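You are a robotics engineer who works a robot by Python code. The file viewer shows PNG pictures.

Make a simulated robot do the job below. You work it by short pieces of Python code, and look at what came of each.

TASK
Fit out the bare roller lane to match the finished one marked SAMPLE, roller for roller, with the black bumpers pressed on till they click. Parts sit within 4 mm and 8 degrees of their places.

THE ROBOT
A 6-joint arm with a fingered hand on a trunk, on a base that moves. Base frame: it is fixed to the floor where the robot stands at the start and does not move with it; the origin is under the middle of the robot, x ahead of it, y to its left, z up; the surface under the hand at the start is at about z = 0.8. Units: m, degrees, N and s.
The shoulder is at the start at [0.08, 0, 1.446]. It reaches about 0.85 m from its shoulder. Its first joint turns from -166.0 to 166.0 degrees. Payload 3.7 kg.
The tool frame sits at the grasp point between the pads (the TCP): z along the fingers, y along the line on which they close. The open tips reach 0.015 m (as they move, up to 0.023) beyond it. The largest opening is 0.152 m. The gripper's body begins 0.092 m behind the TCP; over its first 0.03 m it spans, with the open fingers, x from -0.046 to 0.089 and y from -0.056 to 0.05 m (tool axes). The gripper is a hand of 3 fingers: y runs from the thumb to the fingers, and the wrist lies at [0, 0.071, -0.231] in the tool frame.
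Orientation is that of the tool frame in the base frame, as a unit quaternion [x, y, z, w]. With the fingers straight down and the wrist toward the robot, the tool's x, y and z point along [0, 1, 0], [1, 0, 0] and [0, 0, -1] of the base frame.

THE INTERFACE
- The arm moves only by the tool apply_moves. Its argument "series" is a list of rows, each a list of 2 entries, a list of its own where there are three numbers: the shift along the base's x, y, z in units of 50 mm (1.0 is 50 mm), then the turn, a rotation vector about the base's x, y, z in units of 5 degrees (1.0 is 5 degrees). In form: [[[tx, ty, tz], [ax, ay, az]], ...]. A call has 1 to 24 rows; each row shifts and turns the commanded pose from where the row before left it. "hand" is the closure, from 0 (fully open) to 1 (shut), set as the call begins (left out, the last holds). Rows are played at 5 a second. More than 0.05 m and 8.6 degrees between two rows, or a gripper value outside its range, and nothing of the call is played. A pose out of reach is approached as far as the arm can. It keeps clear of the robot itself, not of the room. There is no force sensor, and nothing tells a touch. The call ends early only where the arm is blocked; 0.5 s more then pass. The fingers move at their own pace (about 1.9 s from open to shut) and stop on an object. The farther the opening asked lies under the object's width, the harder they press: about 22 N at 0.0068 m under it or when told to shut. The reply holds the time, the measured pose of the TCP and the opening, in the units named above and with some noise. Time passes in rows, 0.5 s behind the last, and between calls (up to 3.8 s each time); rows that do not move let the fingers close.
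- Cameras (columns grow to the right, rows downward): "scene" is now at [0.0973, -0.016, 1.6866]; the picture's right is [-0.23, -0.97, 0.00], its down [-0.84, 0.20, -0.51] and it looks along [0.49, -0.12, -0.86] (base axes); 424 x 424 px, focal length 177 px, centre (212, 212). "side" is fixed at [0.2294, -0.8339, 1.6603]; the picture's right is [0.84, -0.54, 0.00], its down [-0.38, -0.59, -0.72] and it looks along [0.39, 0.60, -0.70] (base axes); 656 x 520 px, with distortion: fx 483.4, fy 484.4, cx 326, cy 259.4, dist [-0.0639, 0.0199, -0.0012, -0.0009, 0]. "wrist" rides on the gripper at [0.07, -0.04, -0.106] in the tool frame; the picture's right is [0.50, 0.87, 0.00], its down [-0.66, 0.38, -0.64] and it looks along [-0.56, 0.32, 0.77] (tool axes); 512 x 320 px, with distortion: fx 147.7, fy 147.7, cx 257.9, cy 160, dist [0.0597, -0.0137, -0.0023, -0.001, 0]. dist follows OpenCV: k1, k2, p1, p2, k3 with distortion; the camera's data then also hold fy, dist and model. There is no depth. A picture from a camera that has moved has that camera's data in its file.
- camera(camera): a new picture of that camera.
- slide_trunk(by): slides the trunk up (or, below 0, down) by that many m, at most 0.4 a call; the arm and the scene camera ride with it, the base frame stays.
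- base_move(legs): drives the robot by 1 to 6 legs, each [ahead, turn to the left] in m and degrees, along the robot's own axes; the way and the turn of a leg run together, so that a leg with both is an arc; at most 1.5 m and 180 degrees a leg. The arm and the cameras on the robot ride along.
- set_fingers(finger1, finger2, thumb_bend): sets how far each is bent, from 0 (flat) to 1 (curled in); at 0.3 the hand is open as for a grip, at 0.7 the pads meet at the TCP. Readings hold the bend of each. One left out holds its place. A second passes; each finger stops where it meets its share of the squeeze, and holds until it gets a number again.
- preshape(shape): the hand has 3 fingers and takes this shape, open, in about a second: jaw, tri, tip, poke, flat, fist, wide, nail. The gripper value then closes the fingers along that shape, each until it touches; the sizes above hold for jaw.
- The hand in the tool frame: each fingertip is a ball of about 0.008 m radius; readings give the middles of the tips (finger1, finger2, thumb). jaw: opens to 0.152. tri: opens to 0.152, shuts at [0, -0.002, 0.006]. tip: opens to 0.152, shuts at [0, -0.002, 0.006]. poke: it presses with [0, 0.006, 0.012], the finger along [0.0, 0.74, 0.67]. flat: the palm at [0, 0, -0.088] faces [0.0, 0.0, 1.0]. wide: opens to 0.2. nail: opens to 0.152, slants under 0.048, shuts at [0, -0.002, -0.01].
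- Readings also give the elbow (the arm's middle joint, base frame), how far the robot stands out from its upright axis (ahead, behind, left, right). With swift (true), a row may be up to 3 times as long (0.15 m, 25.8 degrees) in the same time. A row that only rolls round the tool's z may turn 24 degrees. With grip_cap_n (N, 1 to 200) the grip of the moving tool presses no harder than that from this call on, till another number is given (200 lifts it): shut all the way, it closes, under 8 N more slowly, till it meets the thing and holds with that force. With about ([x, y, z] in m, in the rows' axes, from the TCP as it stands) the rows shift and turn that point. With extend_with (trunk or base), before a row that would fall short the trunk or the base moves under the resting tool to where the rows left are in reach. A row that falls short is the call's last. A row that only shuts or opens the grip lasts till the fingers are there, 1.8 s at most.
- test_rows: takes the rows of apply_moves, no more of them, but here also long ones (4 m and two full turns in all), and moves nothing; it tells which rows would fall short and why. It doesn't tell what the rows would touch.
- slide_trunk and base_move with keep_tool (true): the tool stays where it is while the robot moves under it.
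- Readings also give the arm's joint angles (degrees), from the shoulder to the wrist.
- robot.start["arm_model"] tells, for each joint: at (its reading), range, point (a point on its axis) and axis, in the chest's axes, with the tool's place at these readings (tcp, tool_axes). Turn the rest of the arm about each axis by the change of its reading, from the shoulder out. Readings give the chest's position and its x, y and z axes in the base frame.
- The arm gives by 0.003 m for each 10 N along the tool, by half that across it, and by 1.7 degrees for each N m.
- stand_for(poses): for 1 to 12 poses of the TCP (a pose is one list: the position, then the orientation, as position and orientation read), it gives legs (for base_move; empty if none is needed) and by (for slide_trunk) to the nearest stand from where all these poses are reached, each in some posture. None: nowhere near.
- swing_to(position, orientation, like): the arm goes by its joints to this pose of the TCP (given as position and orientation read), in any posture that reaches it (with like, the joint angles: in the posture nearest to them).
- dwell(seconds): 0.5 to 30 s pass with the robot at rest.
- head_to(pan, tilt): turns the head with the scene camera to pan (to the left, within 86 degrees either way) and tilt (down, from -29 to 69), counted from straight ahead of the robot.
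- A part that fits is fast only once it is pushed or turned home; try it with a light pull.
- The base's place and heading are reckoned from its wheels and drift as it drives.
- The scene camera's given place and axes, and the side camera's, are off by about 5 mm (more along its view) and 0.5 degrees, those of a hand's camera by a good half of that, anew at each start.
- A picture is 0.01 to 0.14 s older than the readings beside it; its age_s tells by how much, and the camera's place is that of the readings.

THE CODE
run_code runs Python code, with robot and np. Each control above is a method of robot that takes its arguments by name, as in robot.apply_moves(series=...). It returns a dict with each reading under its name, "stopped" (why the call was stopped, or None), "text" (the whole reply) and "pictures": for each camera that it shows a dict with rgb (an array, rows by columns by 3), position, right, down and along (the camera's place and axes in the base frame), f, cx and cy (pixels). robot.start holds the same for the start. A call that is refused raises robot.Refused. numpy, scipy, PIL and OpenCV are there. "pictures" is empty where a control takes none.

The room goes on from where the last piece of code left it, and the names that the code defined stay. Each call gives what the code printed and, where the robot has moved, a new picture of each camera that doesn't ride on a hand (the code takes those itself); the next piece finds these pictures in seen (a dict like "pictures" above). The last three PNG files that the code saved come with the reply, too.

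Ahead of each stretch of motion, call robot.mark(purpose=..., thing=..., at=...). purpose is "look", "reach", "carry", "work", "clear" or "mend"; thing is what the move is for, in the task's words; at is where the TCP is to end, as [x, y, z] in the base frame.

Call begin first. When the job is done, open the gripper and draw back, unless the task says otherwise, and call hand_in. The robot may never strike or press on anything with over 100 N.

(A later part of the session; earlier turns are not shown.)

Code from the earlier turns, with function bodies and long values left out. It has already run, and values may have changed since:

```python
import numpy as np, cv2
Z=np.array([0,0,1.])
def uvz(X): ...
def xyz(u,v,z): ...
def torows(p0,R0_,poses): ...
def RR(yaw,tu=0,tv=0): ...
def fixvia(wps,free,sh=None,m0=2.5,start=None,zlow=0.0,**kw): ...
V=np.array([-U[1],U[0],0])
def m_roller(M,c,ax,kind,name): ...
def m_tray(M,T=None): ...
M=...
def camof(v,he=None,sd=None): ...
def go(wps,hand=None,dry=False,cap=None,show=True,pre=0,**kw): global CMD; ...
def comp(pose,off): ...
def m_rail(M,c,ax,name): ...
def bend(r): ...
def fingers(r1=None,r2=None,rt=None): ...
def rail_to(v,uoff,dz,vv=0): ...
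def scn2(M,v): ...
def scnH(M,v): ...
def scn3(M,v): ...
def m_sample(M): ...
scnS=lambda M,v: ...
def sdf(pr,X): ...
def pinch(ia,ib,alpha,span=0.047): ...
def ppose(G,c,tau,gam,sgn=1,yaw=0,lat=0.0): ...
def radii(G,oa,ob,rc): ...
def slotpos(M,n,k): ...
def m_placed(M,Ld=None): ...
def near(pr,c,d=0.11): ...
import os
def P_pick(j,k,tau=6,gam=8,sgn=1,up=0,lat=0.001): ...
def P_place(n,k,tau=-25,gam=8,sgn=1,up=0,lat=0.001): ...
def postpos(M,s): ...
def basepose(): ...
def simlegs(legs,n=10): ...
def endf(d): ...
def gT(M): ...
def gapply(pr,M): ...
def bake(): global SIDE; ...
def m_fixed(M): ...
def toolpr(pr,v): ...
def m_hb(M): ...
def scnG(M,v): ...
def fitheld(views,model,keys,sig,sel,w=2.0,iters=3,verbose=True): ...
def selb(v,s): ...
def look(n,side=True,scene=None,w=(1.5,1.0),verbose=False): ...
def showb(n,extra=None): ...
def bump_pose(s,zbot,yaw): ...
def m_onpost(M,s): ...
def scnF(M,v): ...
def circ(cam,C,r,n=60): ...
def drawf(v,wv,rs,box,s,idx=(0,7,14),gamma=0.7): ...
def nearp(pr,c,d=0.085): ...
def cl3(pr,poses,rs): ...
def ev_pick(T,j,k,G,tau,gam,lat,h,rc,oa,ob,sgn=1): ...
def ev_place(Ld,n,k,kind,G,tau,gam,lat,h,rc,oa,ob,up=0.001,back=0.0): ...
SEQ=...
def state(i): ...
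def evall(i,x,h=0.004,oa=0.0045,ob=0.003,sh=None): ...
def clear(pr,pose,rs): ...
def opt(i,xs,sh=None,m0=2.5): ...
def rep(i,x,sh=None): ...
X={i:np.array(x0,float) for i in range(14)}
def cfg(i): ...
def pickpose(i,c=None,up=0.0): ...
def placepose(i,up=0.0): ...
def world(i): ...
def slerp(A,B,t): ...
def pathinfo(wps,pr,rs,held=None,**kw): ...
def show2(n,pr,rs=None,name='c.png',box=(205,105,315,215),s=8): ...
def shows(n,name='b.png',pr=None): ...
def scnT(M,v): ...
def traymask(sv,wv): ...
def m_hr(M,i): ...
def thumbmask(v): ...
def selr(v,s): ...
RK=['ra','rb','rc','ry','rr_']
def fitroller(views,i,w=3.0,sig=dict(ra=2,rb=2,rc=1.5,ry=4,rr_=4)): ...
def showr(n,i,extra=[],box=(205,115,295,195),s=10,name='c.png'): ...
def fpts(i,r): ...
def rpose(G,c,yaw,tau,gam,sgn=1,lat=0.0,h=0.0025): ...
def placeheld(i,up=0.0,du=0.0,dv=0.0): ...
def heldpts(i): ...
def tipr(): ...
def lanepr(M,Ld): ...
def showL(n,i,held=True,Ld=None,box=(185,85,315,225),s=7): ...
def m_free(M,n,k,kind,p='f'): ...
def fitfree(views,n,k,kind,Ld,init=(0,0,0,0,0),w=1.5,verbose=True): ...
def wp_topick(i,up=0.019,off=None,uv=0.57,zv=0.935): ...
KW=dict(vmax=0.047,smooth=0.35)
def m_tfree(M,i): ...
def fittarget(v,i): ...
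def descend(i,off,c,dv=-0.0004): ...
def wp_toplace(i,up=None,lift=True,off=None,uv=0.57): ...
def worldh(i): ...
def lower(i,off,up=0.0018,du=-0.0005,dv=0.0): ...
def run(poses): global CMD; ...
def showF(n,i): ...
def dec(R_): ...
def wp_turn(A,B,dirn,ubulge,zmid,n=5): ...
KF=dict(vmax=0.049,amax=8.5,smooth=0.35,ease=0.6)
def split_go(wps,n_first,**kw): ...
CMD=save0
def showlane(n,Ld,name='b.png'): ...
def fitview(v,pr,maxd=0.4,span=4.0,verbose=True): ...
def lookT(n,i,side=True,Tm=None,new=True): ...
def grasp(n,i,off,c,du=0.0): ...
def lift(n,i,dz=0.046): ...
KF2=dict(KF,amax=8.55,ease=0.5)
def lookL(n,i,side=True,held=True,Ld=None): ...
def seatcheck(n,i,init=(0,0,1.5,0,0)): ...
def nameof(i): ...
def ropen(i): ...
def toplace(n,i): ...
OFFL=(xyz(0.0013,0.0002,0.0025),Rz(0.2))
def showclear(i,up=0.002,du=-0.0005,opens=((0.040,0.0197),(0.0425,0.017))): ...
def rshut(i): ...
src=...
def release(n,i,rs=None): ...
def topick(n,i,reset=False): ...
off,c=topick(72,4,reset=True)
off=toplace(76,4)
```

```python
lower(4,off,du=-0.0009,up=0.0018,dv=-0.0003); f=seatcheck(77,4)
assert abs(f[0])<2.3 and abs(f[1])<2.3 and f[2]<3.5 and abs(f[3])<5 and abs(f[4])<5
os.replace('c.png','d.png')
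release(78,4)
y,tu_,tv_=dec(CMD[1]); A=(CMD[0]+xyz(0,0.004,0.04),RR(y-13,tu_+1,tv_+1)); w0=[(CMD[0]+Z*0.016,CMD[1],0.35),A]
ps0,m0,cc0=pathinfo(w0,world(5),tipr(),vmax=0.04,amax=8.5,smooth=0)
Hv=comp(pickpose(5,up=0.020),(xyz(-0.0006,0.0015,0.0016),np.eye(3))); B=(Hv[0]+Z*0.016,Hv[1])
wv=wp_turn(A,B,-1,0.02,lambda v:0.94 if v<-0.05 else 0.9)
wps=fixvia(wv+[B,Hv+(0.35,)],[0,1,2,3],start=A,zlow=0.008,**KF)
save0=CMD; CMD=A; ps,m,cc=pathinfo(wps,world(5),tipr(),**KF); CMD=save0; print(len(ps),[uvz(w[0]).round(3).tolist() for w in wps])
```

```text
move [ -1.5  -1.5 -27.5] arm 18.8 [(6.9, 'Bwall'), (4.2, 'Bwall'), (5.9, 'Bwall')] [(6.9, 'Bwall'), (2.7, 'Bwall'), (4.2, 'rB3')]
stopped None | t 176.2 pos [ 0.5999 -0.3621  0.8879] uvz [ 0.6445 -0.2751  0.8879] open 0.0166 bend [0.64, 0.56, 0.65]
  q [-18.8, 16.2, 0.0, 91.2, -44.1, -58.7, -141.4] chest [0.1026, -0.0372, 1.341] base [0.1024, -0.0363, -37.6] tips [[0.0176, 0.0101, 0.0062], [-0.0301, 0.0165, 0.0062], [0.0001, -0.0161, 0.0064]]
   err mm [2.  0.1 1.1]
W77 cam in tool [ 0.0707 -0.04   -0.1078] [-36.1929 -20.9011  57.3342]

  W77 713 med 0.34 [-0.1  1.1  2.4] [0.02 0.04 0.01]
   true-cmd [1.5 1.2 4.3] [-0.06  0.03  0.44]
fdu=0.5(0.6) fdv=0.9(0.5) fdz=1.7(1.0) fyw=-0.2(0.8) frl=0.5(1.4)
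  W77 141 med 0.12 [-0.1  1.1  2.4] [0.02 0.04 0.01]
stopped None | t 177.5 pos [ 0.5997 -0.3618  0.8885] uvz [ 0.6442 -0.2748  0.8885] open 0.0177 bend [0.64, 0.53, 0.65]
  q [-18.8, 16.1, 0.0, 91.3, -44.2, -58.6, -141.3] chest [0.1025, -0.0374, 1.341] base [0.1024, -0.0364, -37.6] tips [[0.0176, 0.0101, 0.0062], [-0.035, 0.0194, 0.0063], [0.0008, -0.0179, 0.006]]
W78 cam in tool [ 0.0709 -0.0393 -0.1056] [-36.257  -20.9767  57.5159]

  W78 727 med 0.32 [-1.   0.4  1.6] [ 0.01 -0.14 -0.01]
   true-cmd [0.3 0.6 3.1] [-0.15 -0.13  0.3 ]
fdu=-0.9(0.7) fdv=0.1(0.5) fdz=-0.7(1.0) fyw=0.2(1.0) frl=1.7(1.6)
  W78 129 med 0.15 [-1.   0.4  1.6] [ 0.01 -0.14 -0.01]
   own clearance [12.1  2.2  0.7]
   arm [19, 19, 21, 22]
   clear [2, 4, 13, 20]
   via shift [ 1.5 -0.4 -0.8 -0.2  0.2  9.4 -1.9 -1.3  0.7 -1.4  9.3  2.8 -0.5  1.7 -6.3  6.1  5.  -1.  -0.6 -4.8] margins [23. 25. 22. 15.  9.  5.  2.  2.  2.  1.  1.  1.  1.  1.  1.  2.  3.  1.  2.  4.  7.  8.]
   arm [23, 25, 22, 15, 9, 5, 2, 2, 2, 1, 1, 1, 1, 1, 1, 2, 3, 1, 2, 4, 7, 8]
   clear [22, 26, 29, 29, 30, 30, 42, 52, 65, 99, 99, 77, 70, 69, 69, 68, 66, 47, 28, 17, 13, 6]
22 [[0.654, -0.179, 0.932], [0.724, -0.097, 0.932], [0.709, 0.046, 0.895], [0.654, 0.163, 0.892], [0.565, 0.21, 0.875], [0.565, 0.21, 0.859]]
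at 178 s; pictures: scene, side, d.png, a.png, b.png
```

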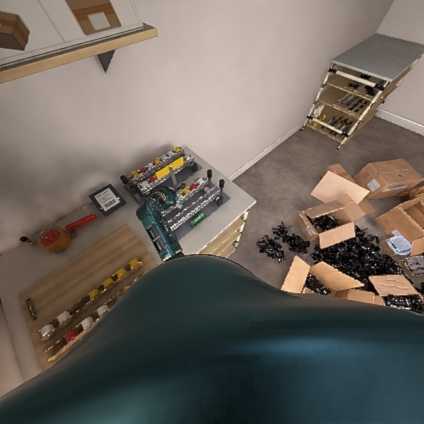

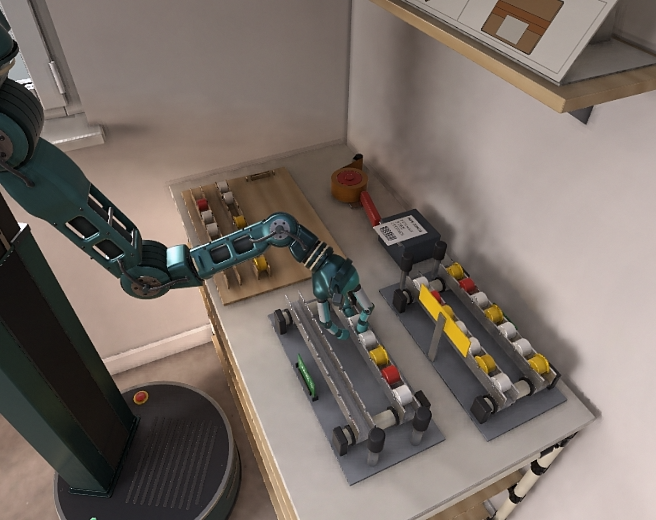

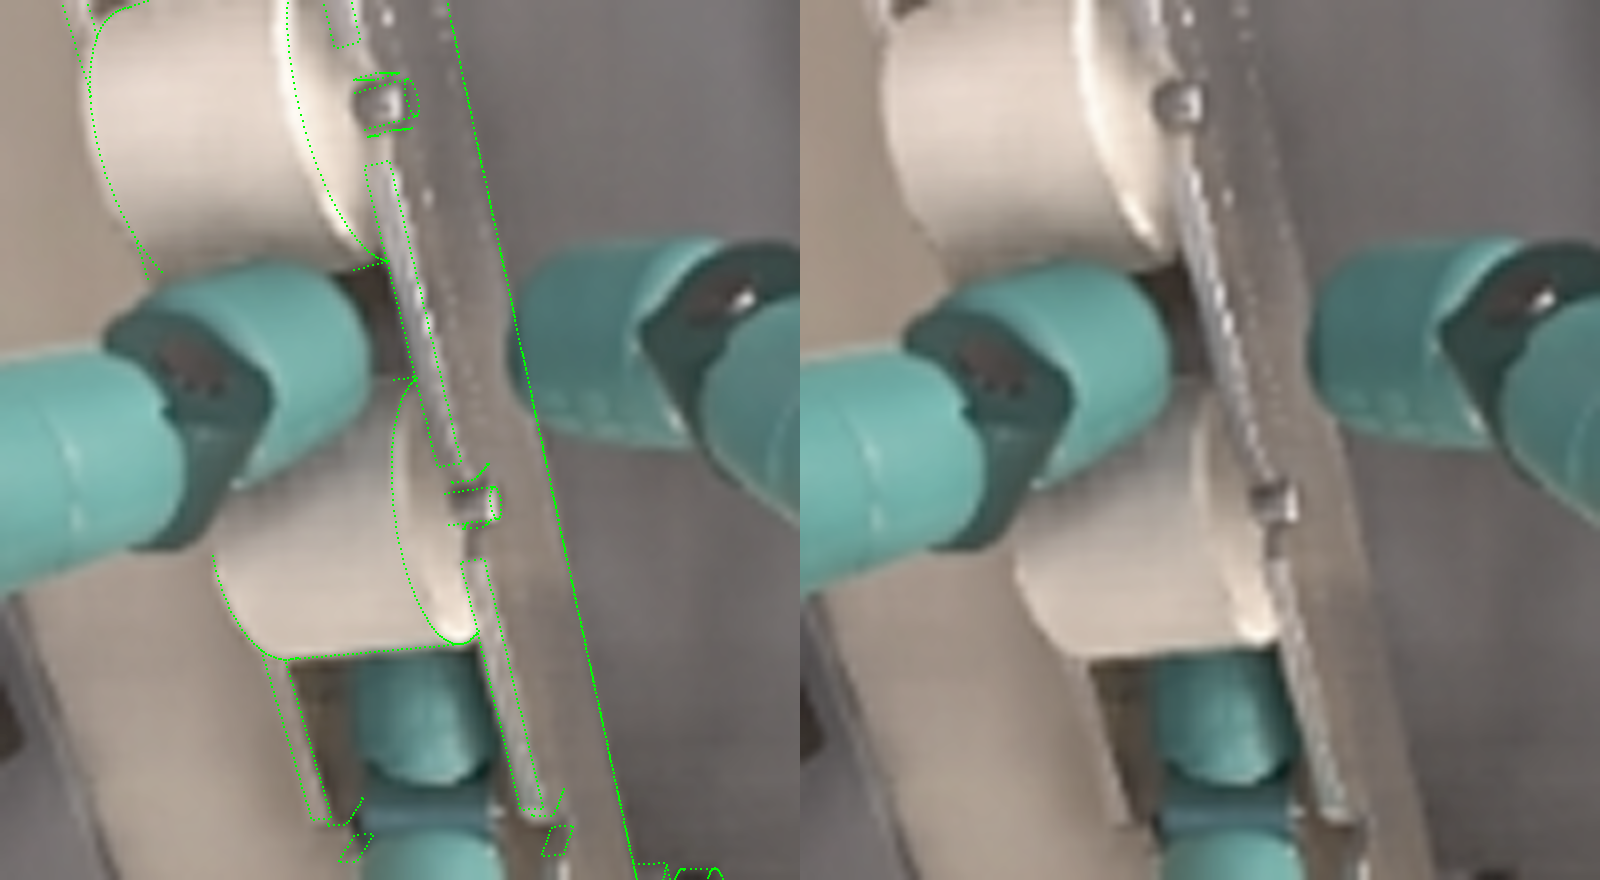

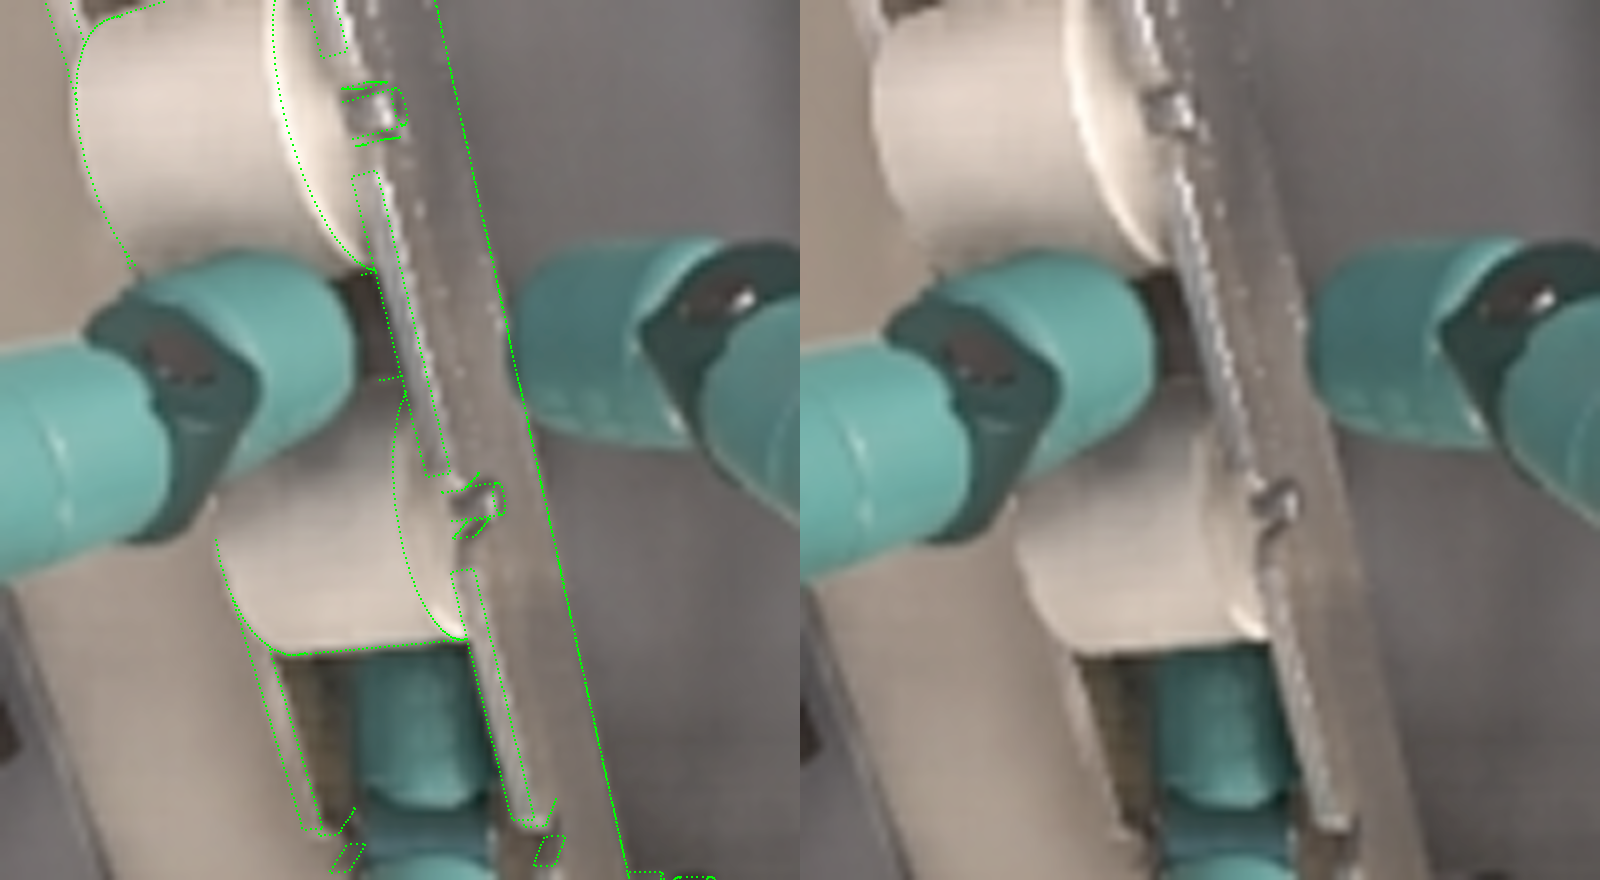

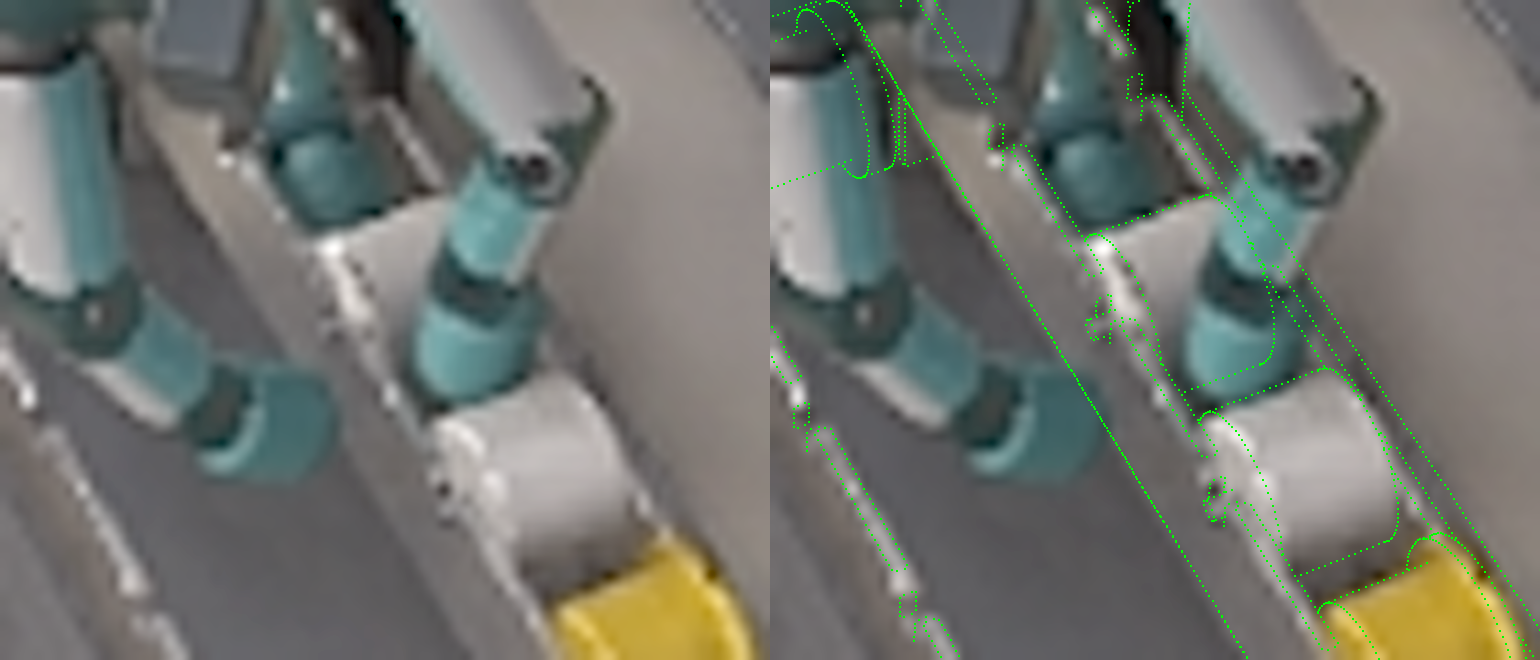

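```python
go(w0,vmax=0.04,amax=8.5,smooth=0)
tx=robot.test_rows(series=torows(CMD[0],CMD[1],ps))['text']; print(tx[:60]); assert tx.startswith('every row')
robot.mark(purpose='reach',thing='yellow roller',at=pickpose(5)[0].tolist())
go(wps,**KF)
off=lookT(79,5); c=fittarget('W79',5); show2(79,m_tray(M,state(5)[0]),box=(195,95,325,225),s=6); showlane(79,state(5)[1])
print('   open radii',np.round(np.array(tipr())*1e3,1),'clear',[(round(a[0],1),a[1]) for a in cl3(nearp(m_tray(M,state(5)[0]),c),[pickpose(5,c,up=z) for z in (0,0.004,0.008)],tipr())])
```

```text
rows 4 q4 min 92 q6 min -72 max -60 q7 -142..-133 maxstep 6 elbow z 1.02
stopped None | t 178.8 pos [ 0.601  -0.3581  0.9287] uvz [ 0.645  -0.271   0.9287] open 0.0191 bend [0.64, 0.53, 0.65]
  q [-20.6, 20.3, 0.0, 94.3, -49.0, -71.7, -133.2] chest [0.1025, -0.0375, 1.341] base [0.1024, -0.0364, -37.6] tips [[0.0176, 0.0101, 0.0062], [-0.035, 0.0194, 0.0063], [-0.0003, -0.0189, 0.0074]]
   err mm [2.5 0.2 1.9] deg [-0.08 -0.18  0.01]
every row is in reach
fingertips at the last pose, as now be
   rows 22 q4 min 25 q6 min -114 max -77 q7 -126..88 maxstep 15 elbow z 1.04
stopped None | t 183.7 pos [0.5924 0.1283 0.8597] uvz [0.5688 0.2095 0.8597] open 0.0191 bend [0.64, 0.53, 0.65]
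  q [-57.2, 39.2, 0.0, 56.6, 39.4, -106.8, 85.9] chest [0.1029, -0.0372, 1.341] base [0.1024, -0.0364, -37.6] tips [[0.0176, 0.0101, 0.0062], [-0.035, 0.0194, 0.0063], [-0.0003, -0.0189, 0.0074]]
   err mm [ 3.4 -0.4  0.9] deg [0.01 0.02 0.12]
W79 cam in tool [ 0.0671 -0.042  -0.1073] [-36.2168 -20.9145  57.4887]

  W79 929 med 0.23 [-1.8  1.7  0.7] [-0.02  0.19 -0.05]
   true-cmd [-0.1  1.2  2.3] [0.01 0.2  0.05]
   true-wanted [ 0.5 -0.3 20.7] [0.01 0.2  0.05]
fdu=-0.8(0.2) fdv=-0.2(0.3) fyw=0.0(1.1)
  W79 139 med 0.19 [-1.8  1.7  0.7] [-0.02  0.19 -0.05]
   open radii [20.3 40.  18.9] clear [(7.2, 'twall:0'), (1.8, 't12f:5'), (0.7, 't13:0')]
at 184 s; pictures: scene, side, c.png, b.png
```

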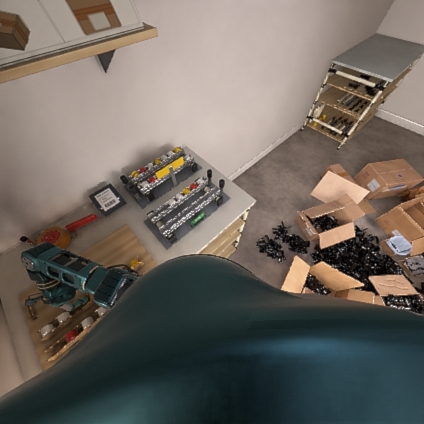

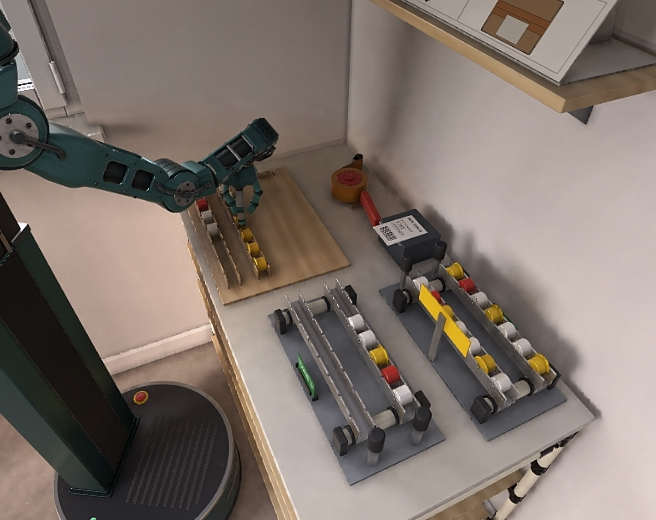

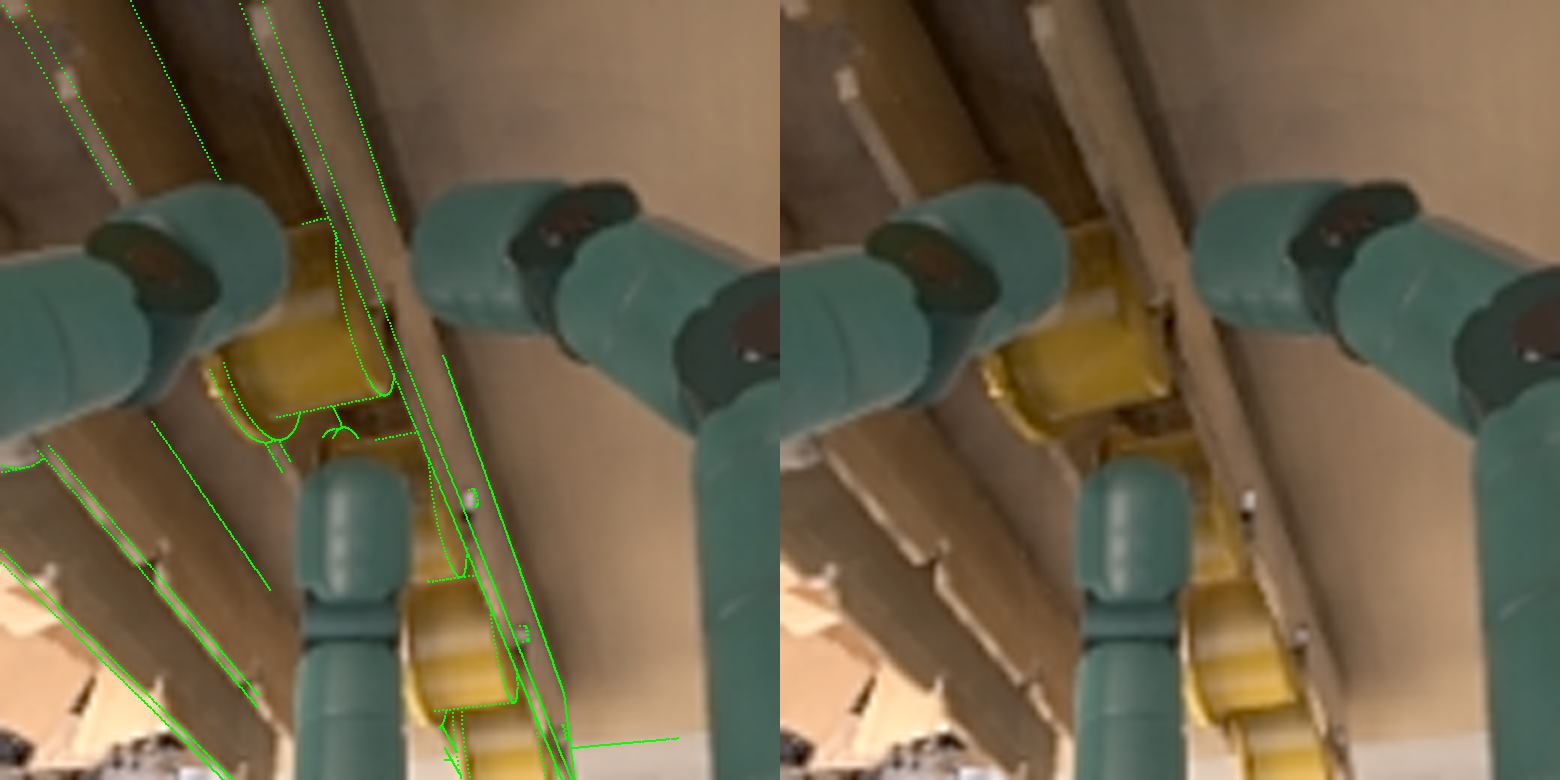

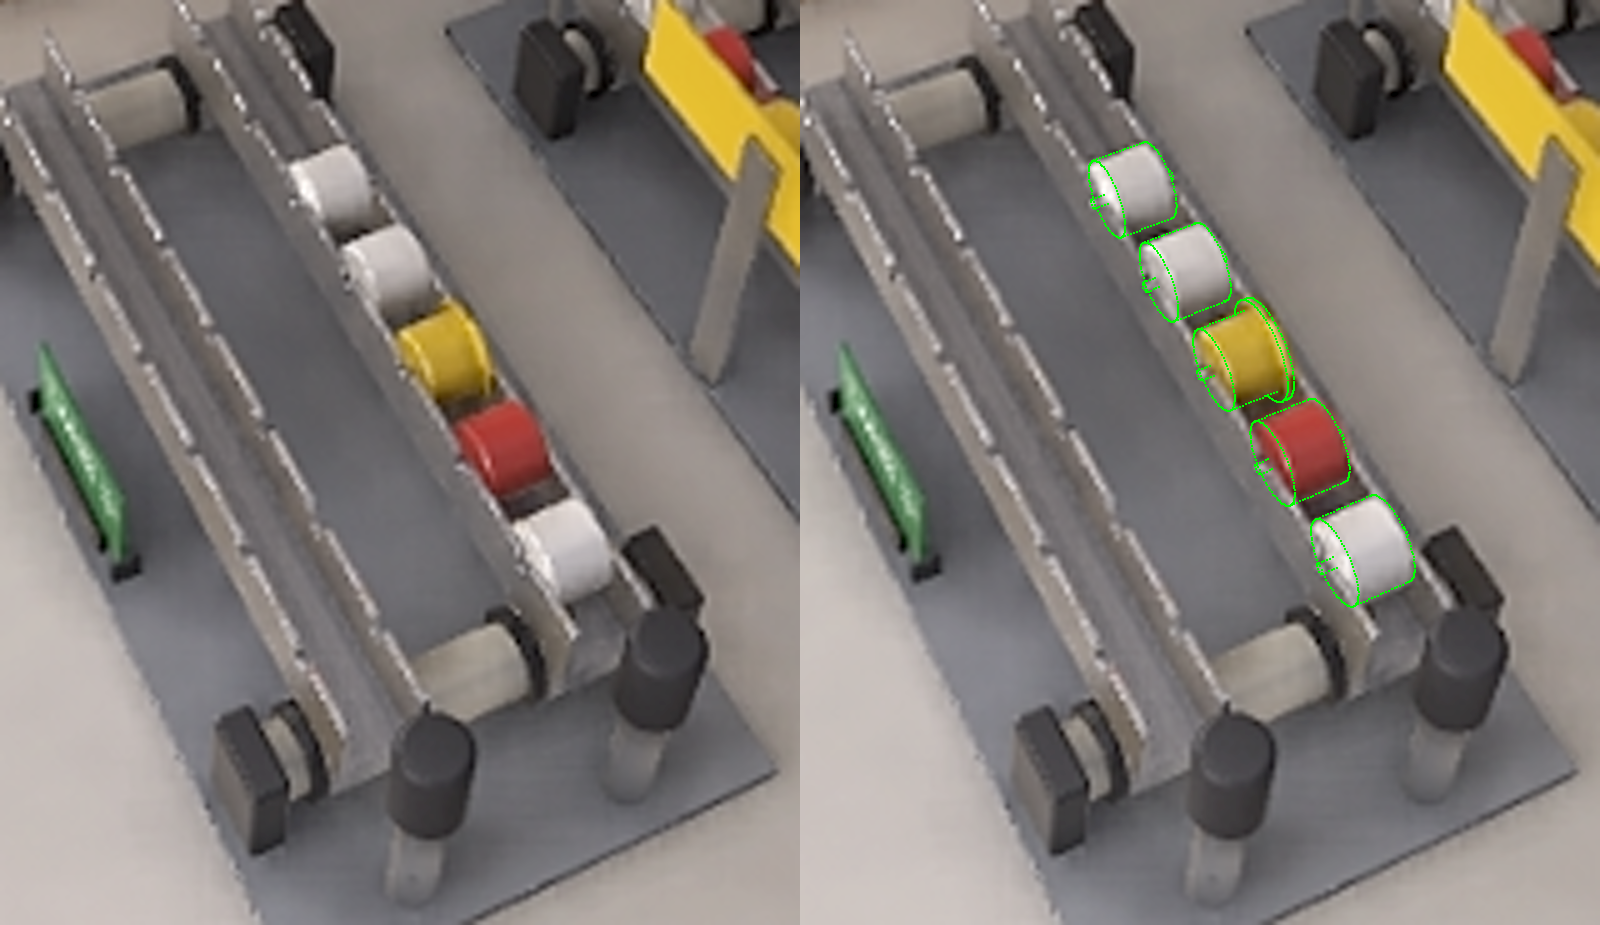

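```python
grasp(80,5,off,c+V*0.0007,du=0.0007); lift(82,5)
X[5][3]=-22
Hv=comp(placeheld(5,0.034),OFFL); B=(Hv[0]+Z*0.016,Hv[1])
wv=wp_turn(CMD,B,+1,0.02,lambda v:0.945 if v<-0.03 else 0.9)
wps=fixvia(wv+[B,Hv+(0.42,)],[0,1,2,3],zlow=0.004,**KF2)
print([ (uvz(w[0]).round(3).tolist(),np.round(dec(w[1])).tolist()) for w in wps])
ps,m,cc=pathinfo(wps,worldh(5),tipr(),heldpts(5),**KF2); print(len(ps))
```

```text
rows 3 q4 min 52 q6 min -106 max -103 q7 83..86 maxstep 2 elbow z 1.10
stopped None | t 184.6 pos [0.5901 0.1297 0.8386] uvz [0.5663 0.2106 0.8386] open 0.0191 bend [0.64, 0.53, 0.65]
  q [-57.3, 39.6, 0.0, 51.1, 38.6, -102.8, 82.7] chest [0.1025, -0.0374, 1.341] base [0.1024, -0.0364, -37.6] tips [[0.0176, 0.0101, 0.0062], [-0.035, 0.0194, 0.0063], [-0.0003, -0.0189, 0.0074]]
   err mm [ 1.6 -0.   0.5] deg [0.12 0.26 0.17]
W80 cam in tool [ 0.0688 -0.0412 -0.1057] [-36.3517 -20.9079  57.4652]

  W80 892 med 0.23 [-1.3  1.4  1.1] [-0.03  0.14 -0.02]
   true-cmd [-0.5  1.4  1.5] [0.04 0.38 0.16]
   true-wanted [-0.6  0.5 -0.8] [0.03 0.18 0.11]
   vs roller [ 0.3  0.  -0.8]
stopped None | t 185.9 pos [0.5915 0.1281 0.8383] uvz [0.5679 0.2092 0.8383] open 0.0159 bend [0.64, 0.56, 0.65]
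  q [-57.3, 39.5, 0.0, 51.3, 38.5, -102.9, 82.7] chest [0.1024, -0.0379, 1.341] base [0.1024, -0.0364, -37.6] tips [[0.0176, 0.0101, 0.0062], [-0.031, 0.0186, 0.0071], [0.0, -0.016, 0.0068]]
   radii [20.3 36.2 16. ]
W81 cam in tool [ 0.0679 -0.0424 -0.1071] [-36.35   -20.8928  57.4832]
   rows 4 q4 min 53 q6 min -111 max -103 q7 84..90 maxstep 5 elbow z 1.10
stopped None | t 187.2 pos [0.5908 0.1297 0.886 ] uvz [0.567  0.2107 0.886 ] open 0.0174 bend [0.64, 0.57, 0.66]
  q [-57.2, 39.1, 0.0, 62.3, 40.6, -110.9, 89.6] chest [0.1026, -0.0374, 1.341] base [0.1024, -0.0363, -37.6] tips [[0.0176, 0.0101, 0.0062], [-0.0289, 0.0166, 0.0069], [0.0003, -0.0168, 0.0076]]
   err mm [2.3 0.1 1.9] deg [0.17 0.16 0.17]
W82 cam in tool [ 0.0696 -0.0408 -0.1058] [-36.2528 -20.8588  57.4652]
ra=-0.1(0.2) rb=-1.7(0.4) rc=-1.1(0.4) ry=2.7(0.4) rr_=3.1(0.4) n [275] med 0.3
   radii [20.3 33.3 16.8]
   via shift [ 6.5  5.5 -0.4  0.2 -5.7 10.5  0.3 -0.1  2.1 -7.5  9.5 -2.6 -1.7  2.1 -1.5  1.4 -0.3 -0.5 -0.2  0.3] margins [ 2.  1.  1.  3.  2.  1.  1.  1.  1.  1.  1.  2.  3.  2.  2.  5.  9. 14. 21. 26. 23. 22. 21.]
[([0.657, 0.178, 0.896], [-22.0, -7.0, -10.0]), ([0.72, 0.039, 0.903], [13.0, -7.0, -16.0]), ([0.726, -0.078, 0.941], [50.0, -10.0, -5.0]), ([0.653, -0.143, 0.941], [87.0, -19.0, -4.0]), ([0.643, -0.227, 0.936], [122.0, -22.0, -6.0]), ([0.643, -0.227, 0.92], [122.0, -22.0, -6.0])]
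   arm [2, 1, 1, 3, 2, 1, 1, 1, 1, 1, 1, 2, 3, 2, 2, 5, 9, 14, 21, 26, 23, 22, 21]
   clear [16, 24, 43, 56, 58, 61, 63, 66, 71, 99, 99, 99, 99, 65, 51, 40, 32, 29, 27, 24, 22, 17, 5]
23
at 187 s; pictures: scene, side, c.png, a.png
```

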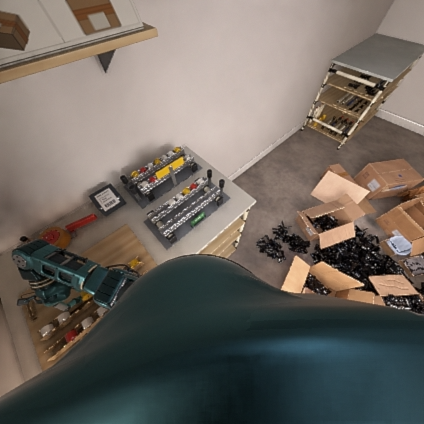

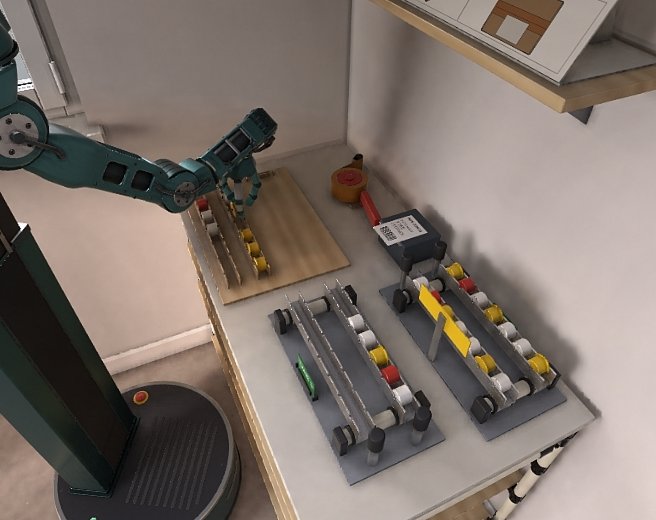

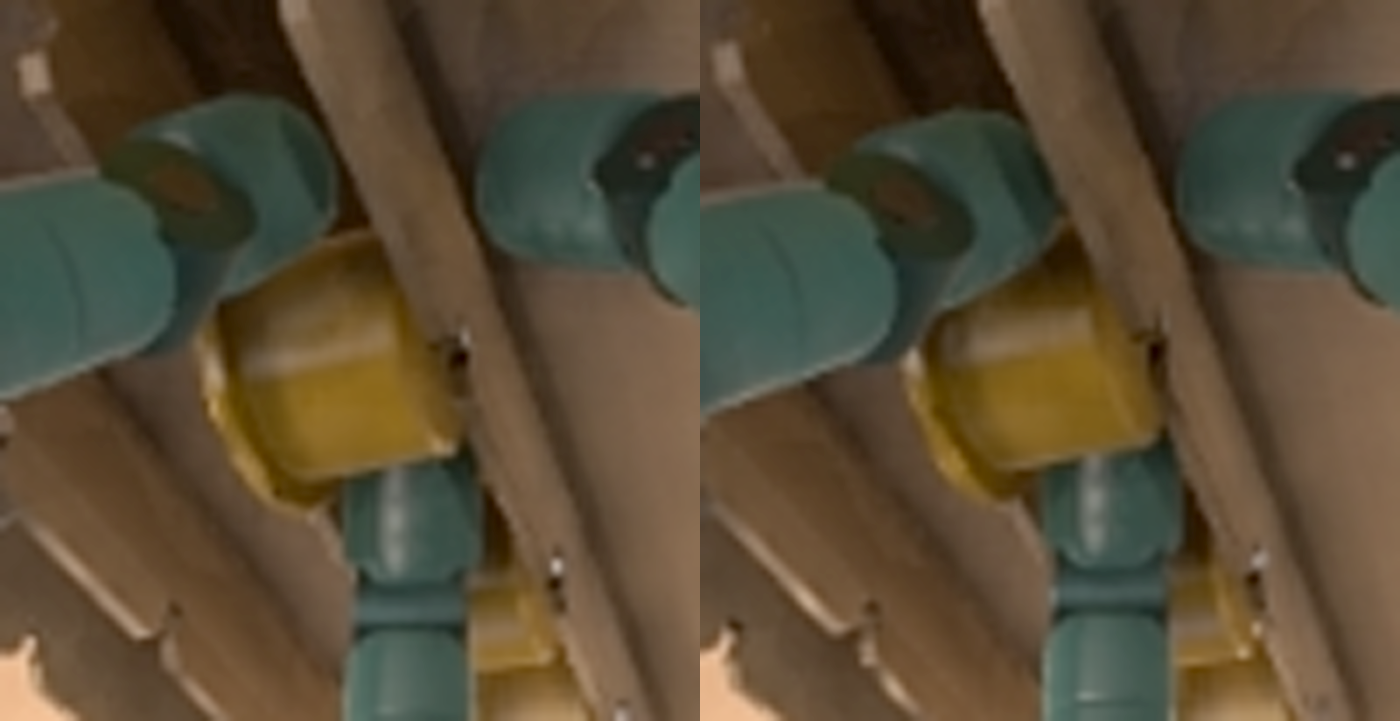

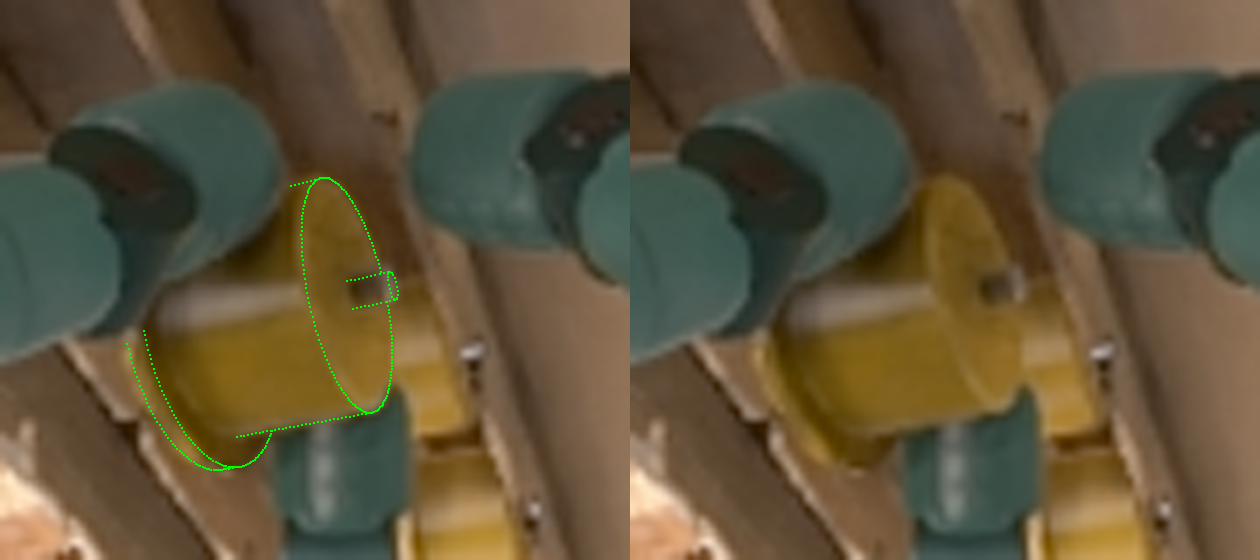

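```python
tx=robot.test_rows(series=torows(CMD[0],CMD[1],ps)[:24])['text']; print(tx[:60]); assert tx.startswith('every row')
old={k:M[k] for k in RK}; go(wps,**KF2); off,d=lookL(83,5); showL(83,5,s=6)
for k in ('ra','rb','rc'): M[k]=0.6*M[k]+0.4*old[k]
showclear(5)
```

```text
every row is in reach
fingertips at the last pose, as now be
   rows 23 q4 min 26 q6 min -114 max -73 q7 -143..82 maxstep 14 elbow z 1.03
stopped None | t 192.2 pos [ 0.6069 -0.3148  0.9209] uvz [ 0.6448 -0.2273  0.9209] open 0.0163 bend [0.64, 0.56, 0.67]
  q [-25.9, 19.5, 0.0, 94.9, -46.8, -72.9, -141.9] chest [0.1027, -0.0373, 1.3415] base [0.1024, -0.0363, -37.6] tips [[0.0176, 0.0101, 0.0062], [-0.0289, 0.0166, 0.0069], [0.0001, -0.0157, 0.0067]]
   err mm [2.2 0.1 1. ] deg [-0.25 -0.07  0.27]
W83 cam in tool [ 0.0705 -0.0413 -0.1068] [-36.3266 -20.8397  57.4678]
ra=-1.0(0.1) rb=-1.9(0.3) rc=-2.3(0.3) ry=2.0(0.3) rr_=7.1(0.3) n [302] med 0.33

  W83 708 med 0.37 [-1.   0.6  2.4] [-0.07 -0.08  0.06]
   true-cmd [1.3 0.3 4. ] [-0.28 -0.09  0.32]
   roller-seat [-0.9 -0.6 34.4] yaw -2.1 roll 3.4
shut [(8.5, 'Bwall'), (3.2, 'Bslot'), (4.2, 'Bwall')] arm 18.4
open 0.04 0.0197 [(8.5, 'Bwall'), (3.6, 'Bwall'), (5.3, 'rB4')] own [10.9, 3.8, 1.2]
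open 0.0425 0.017 [(8.5, 'Bwall'), (2.6, 'Bwall'), (5.1, 'Bwall')] own [10.9, 4.8, -0.9]
at 192 s; pictures: scene, side, c.png, b.png
```

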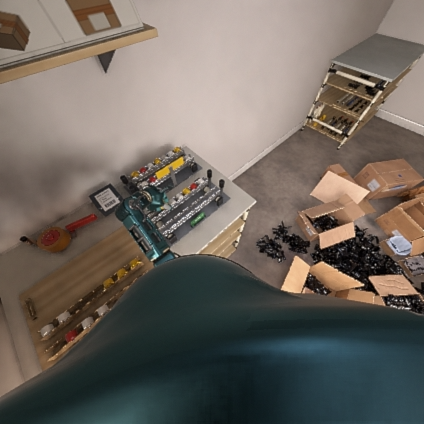

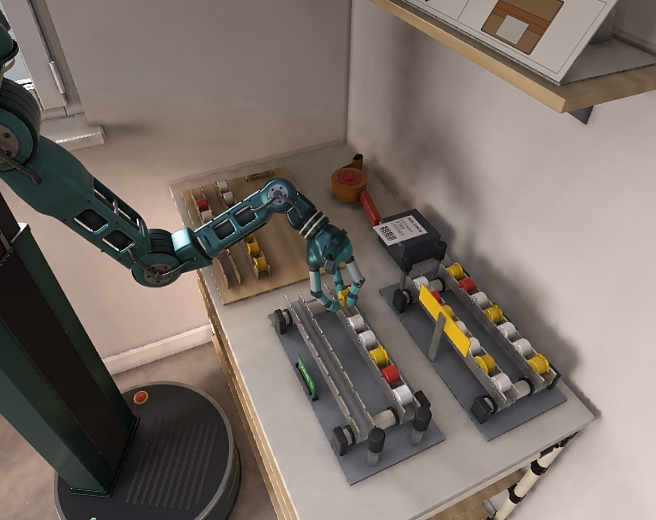

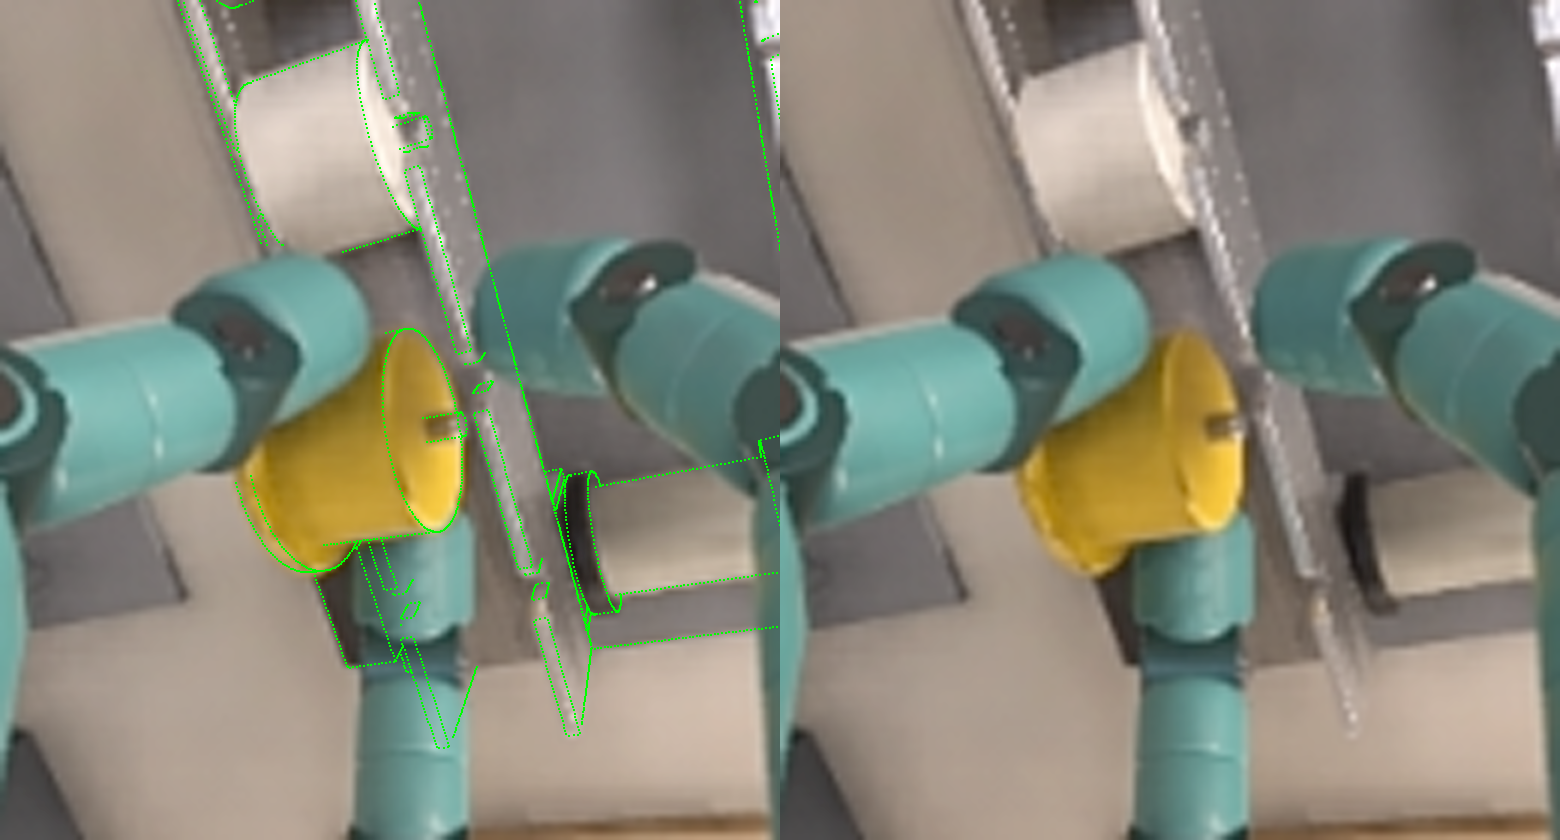

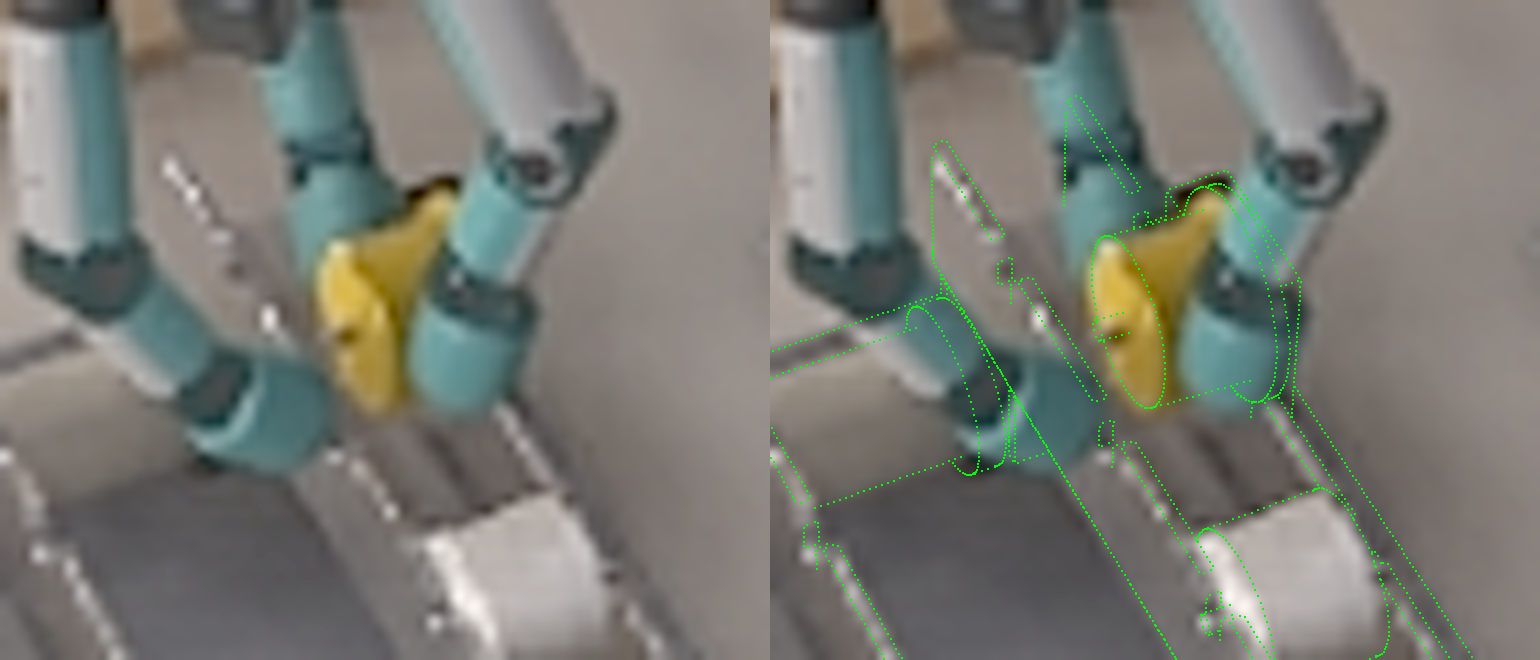

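```python
import inspect
lower(5,off,du=-0.0006,up=0.002,dv=-0.0003); f=seatcheck(84,5); print(f); showclear(5)
```

```text
move [ -0.5  -0.5 -33.7] arm 18.3 [(8.0, 'Bwall'), (3.7, 'Bslot'), (4.6, 'Bwall')] [(8.0, 'Bwall'), (2.7, 'Bwall'), (4.7, 'rB4')]
stopped None | t 193.5 pos [ 0.6075 -0.3141  0.8875] uvz [ 0.6453 -0.2265  0.8875] open 0.0163 bend [0.64, 0.56, 0.67]
  q [-25.2, 15.2, 0.0, 92.9, -47.4, -64.2, -135.8] chest [0.1025, -0.0374, 1.3415] base [0.1024, -0.0364, -37.6] tips [[0.0176, 0.0101, 0.0062], [-0.0289, 0.0166, 0.0069], [0.0001, -0.0157, 0.0067]]
   err mm [3.3 1.3 1.3]
W84 cam in tool [ 0.0715 -0.0404 -0.1065] [-36.1606 -20.878   57.5391]

  W84 693 med 0.36 [-1.7 -0.4  1.7] [-0.08  0.    0.12]
   true-cmd [1.1 0.3 3.3] [-0.12 -0.22  0.41]
fdu=0.7(0.7) fdv=0.6(0.5) fdz=-0.9(1.0) fyw=0.3(0.6) frl=-2.8(1.3)
  W84 177 med 0.22 [-1.7 -0.4  1.7] [-0.08  0.    0.12]
[ 0.6626  0.5615 -0.9183  0.2609 -2.7592]
shut [(8.5, 'Bwall'), (3.2, 'Bslot'), (4.2, 'Bwall')] arm 18.5
open 0.04 0.0197 [(8.5, 'Bwall'), (3.6, 'Bwall'), (5.3, 'rB4')] own [10.9, 3.8, 1.2]
open 0.0425 0.017 [(8.5, 'Bwall'), (2.6, 'Bwall'), (5.1, 'Bwall')] own [10.9, 4.8, -0.9]
at 194 s; pictures: scene, side, c.png, b.png
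```

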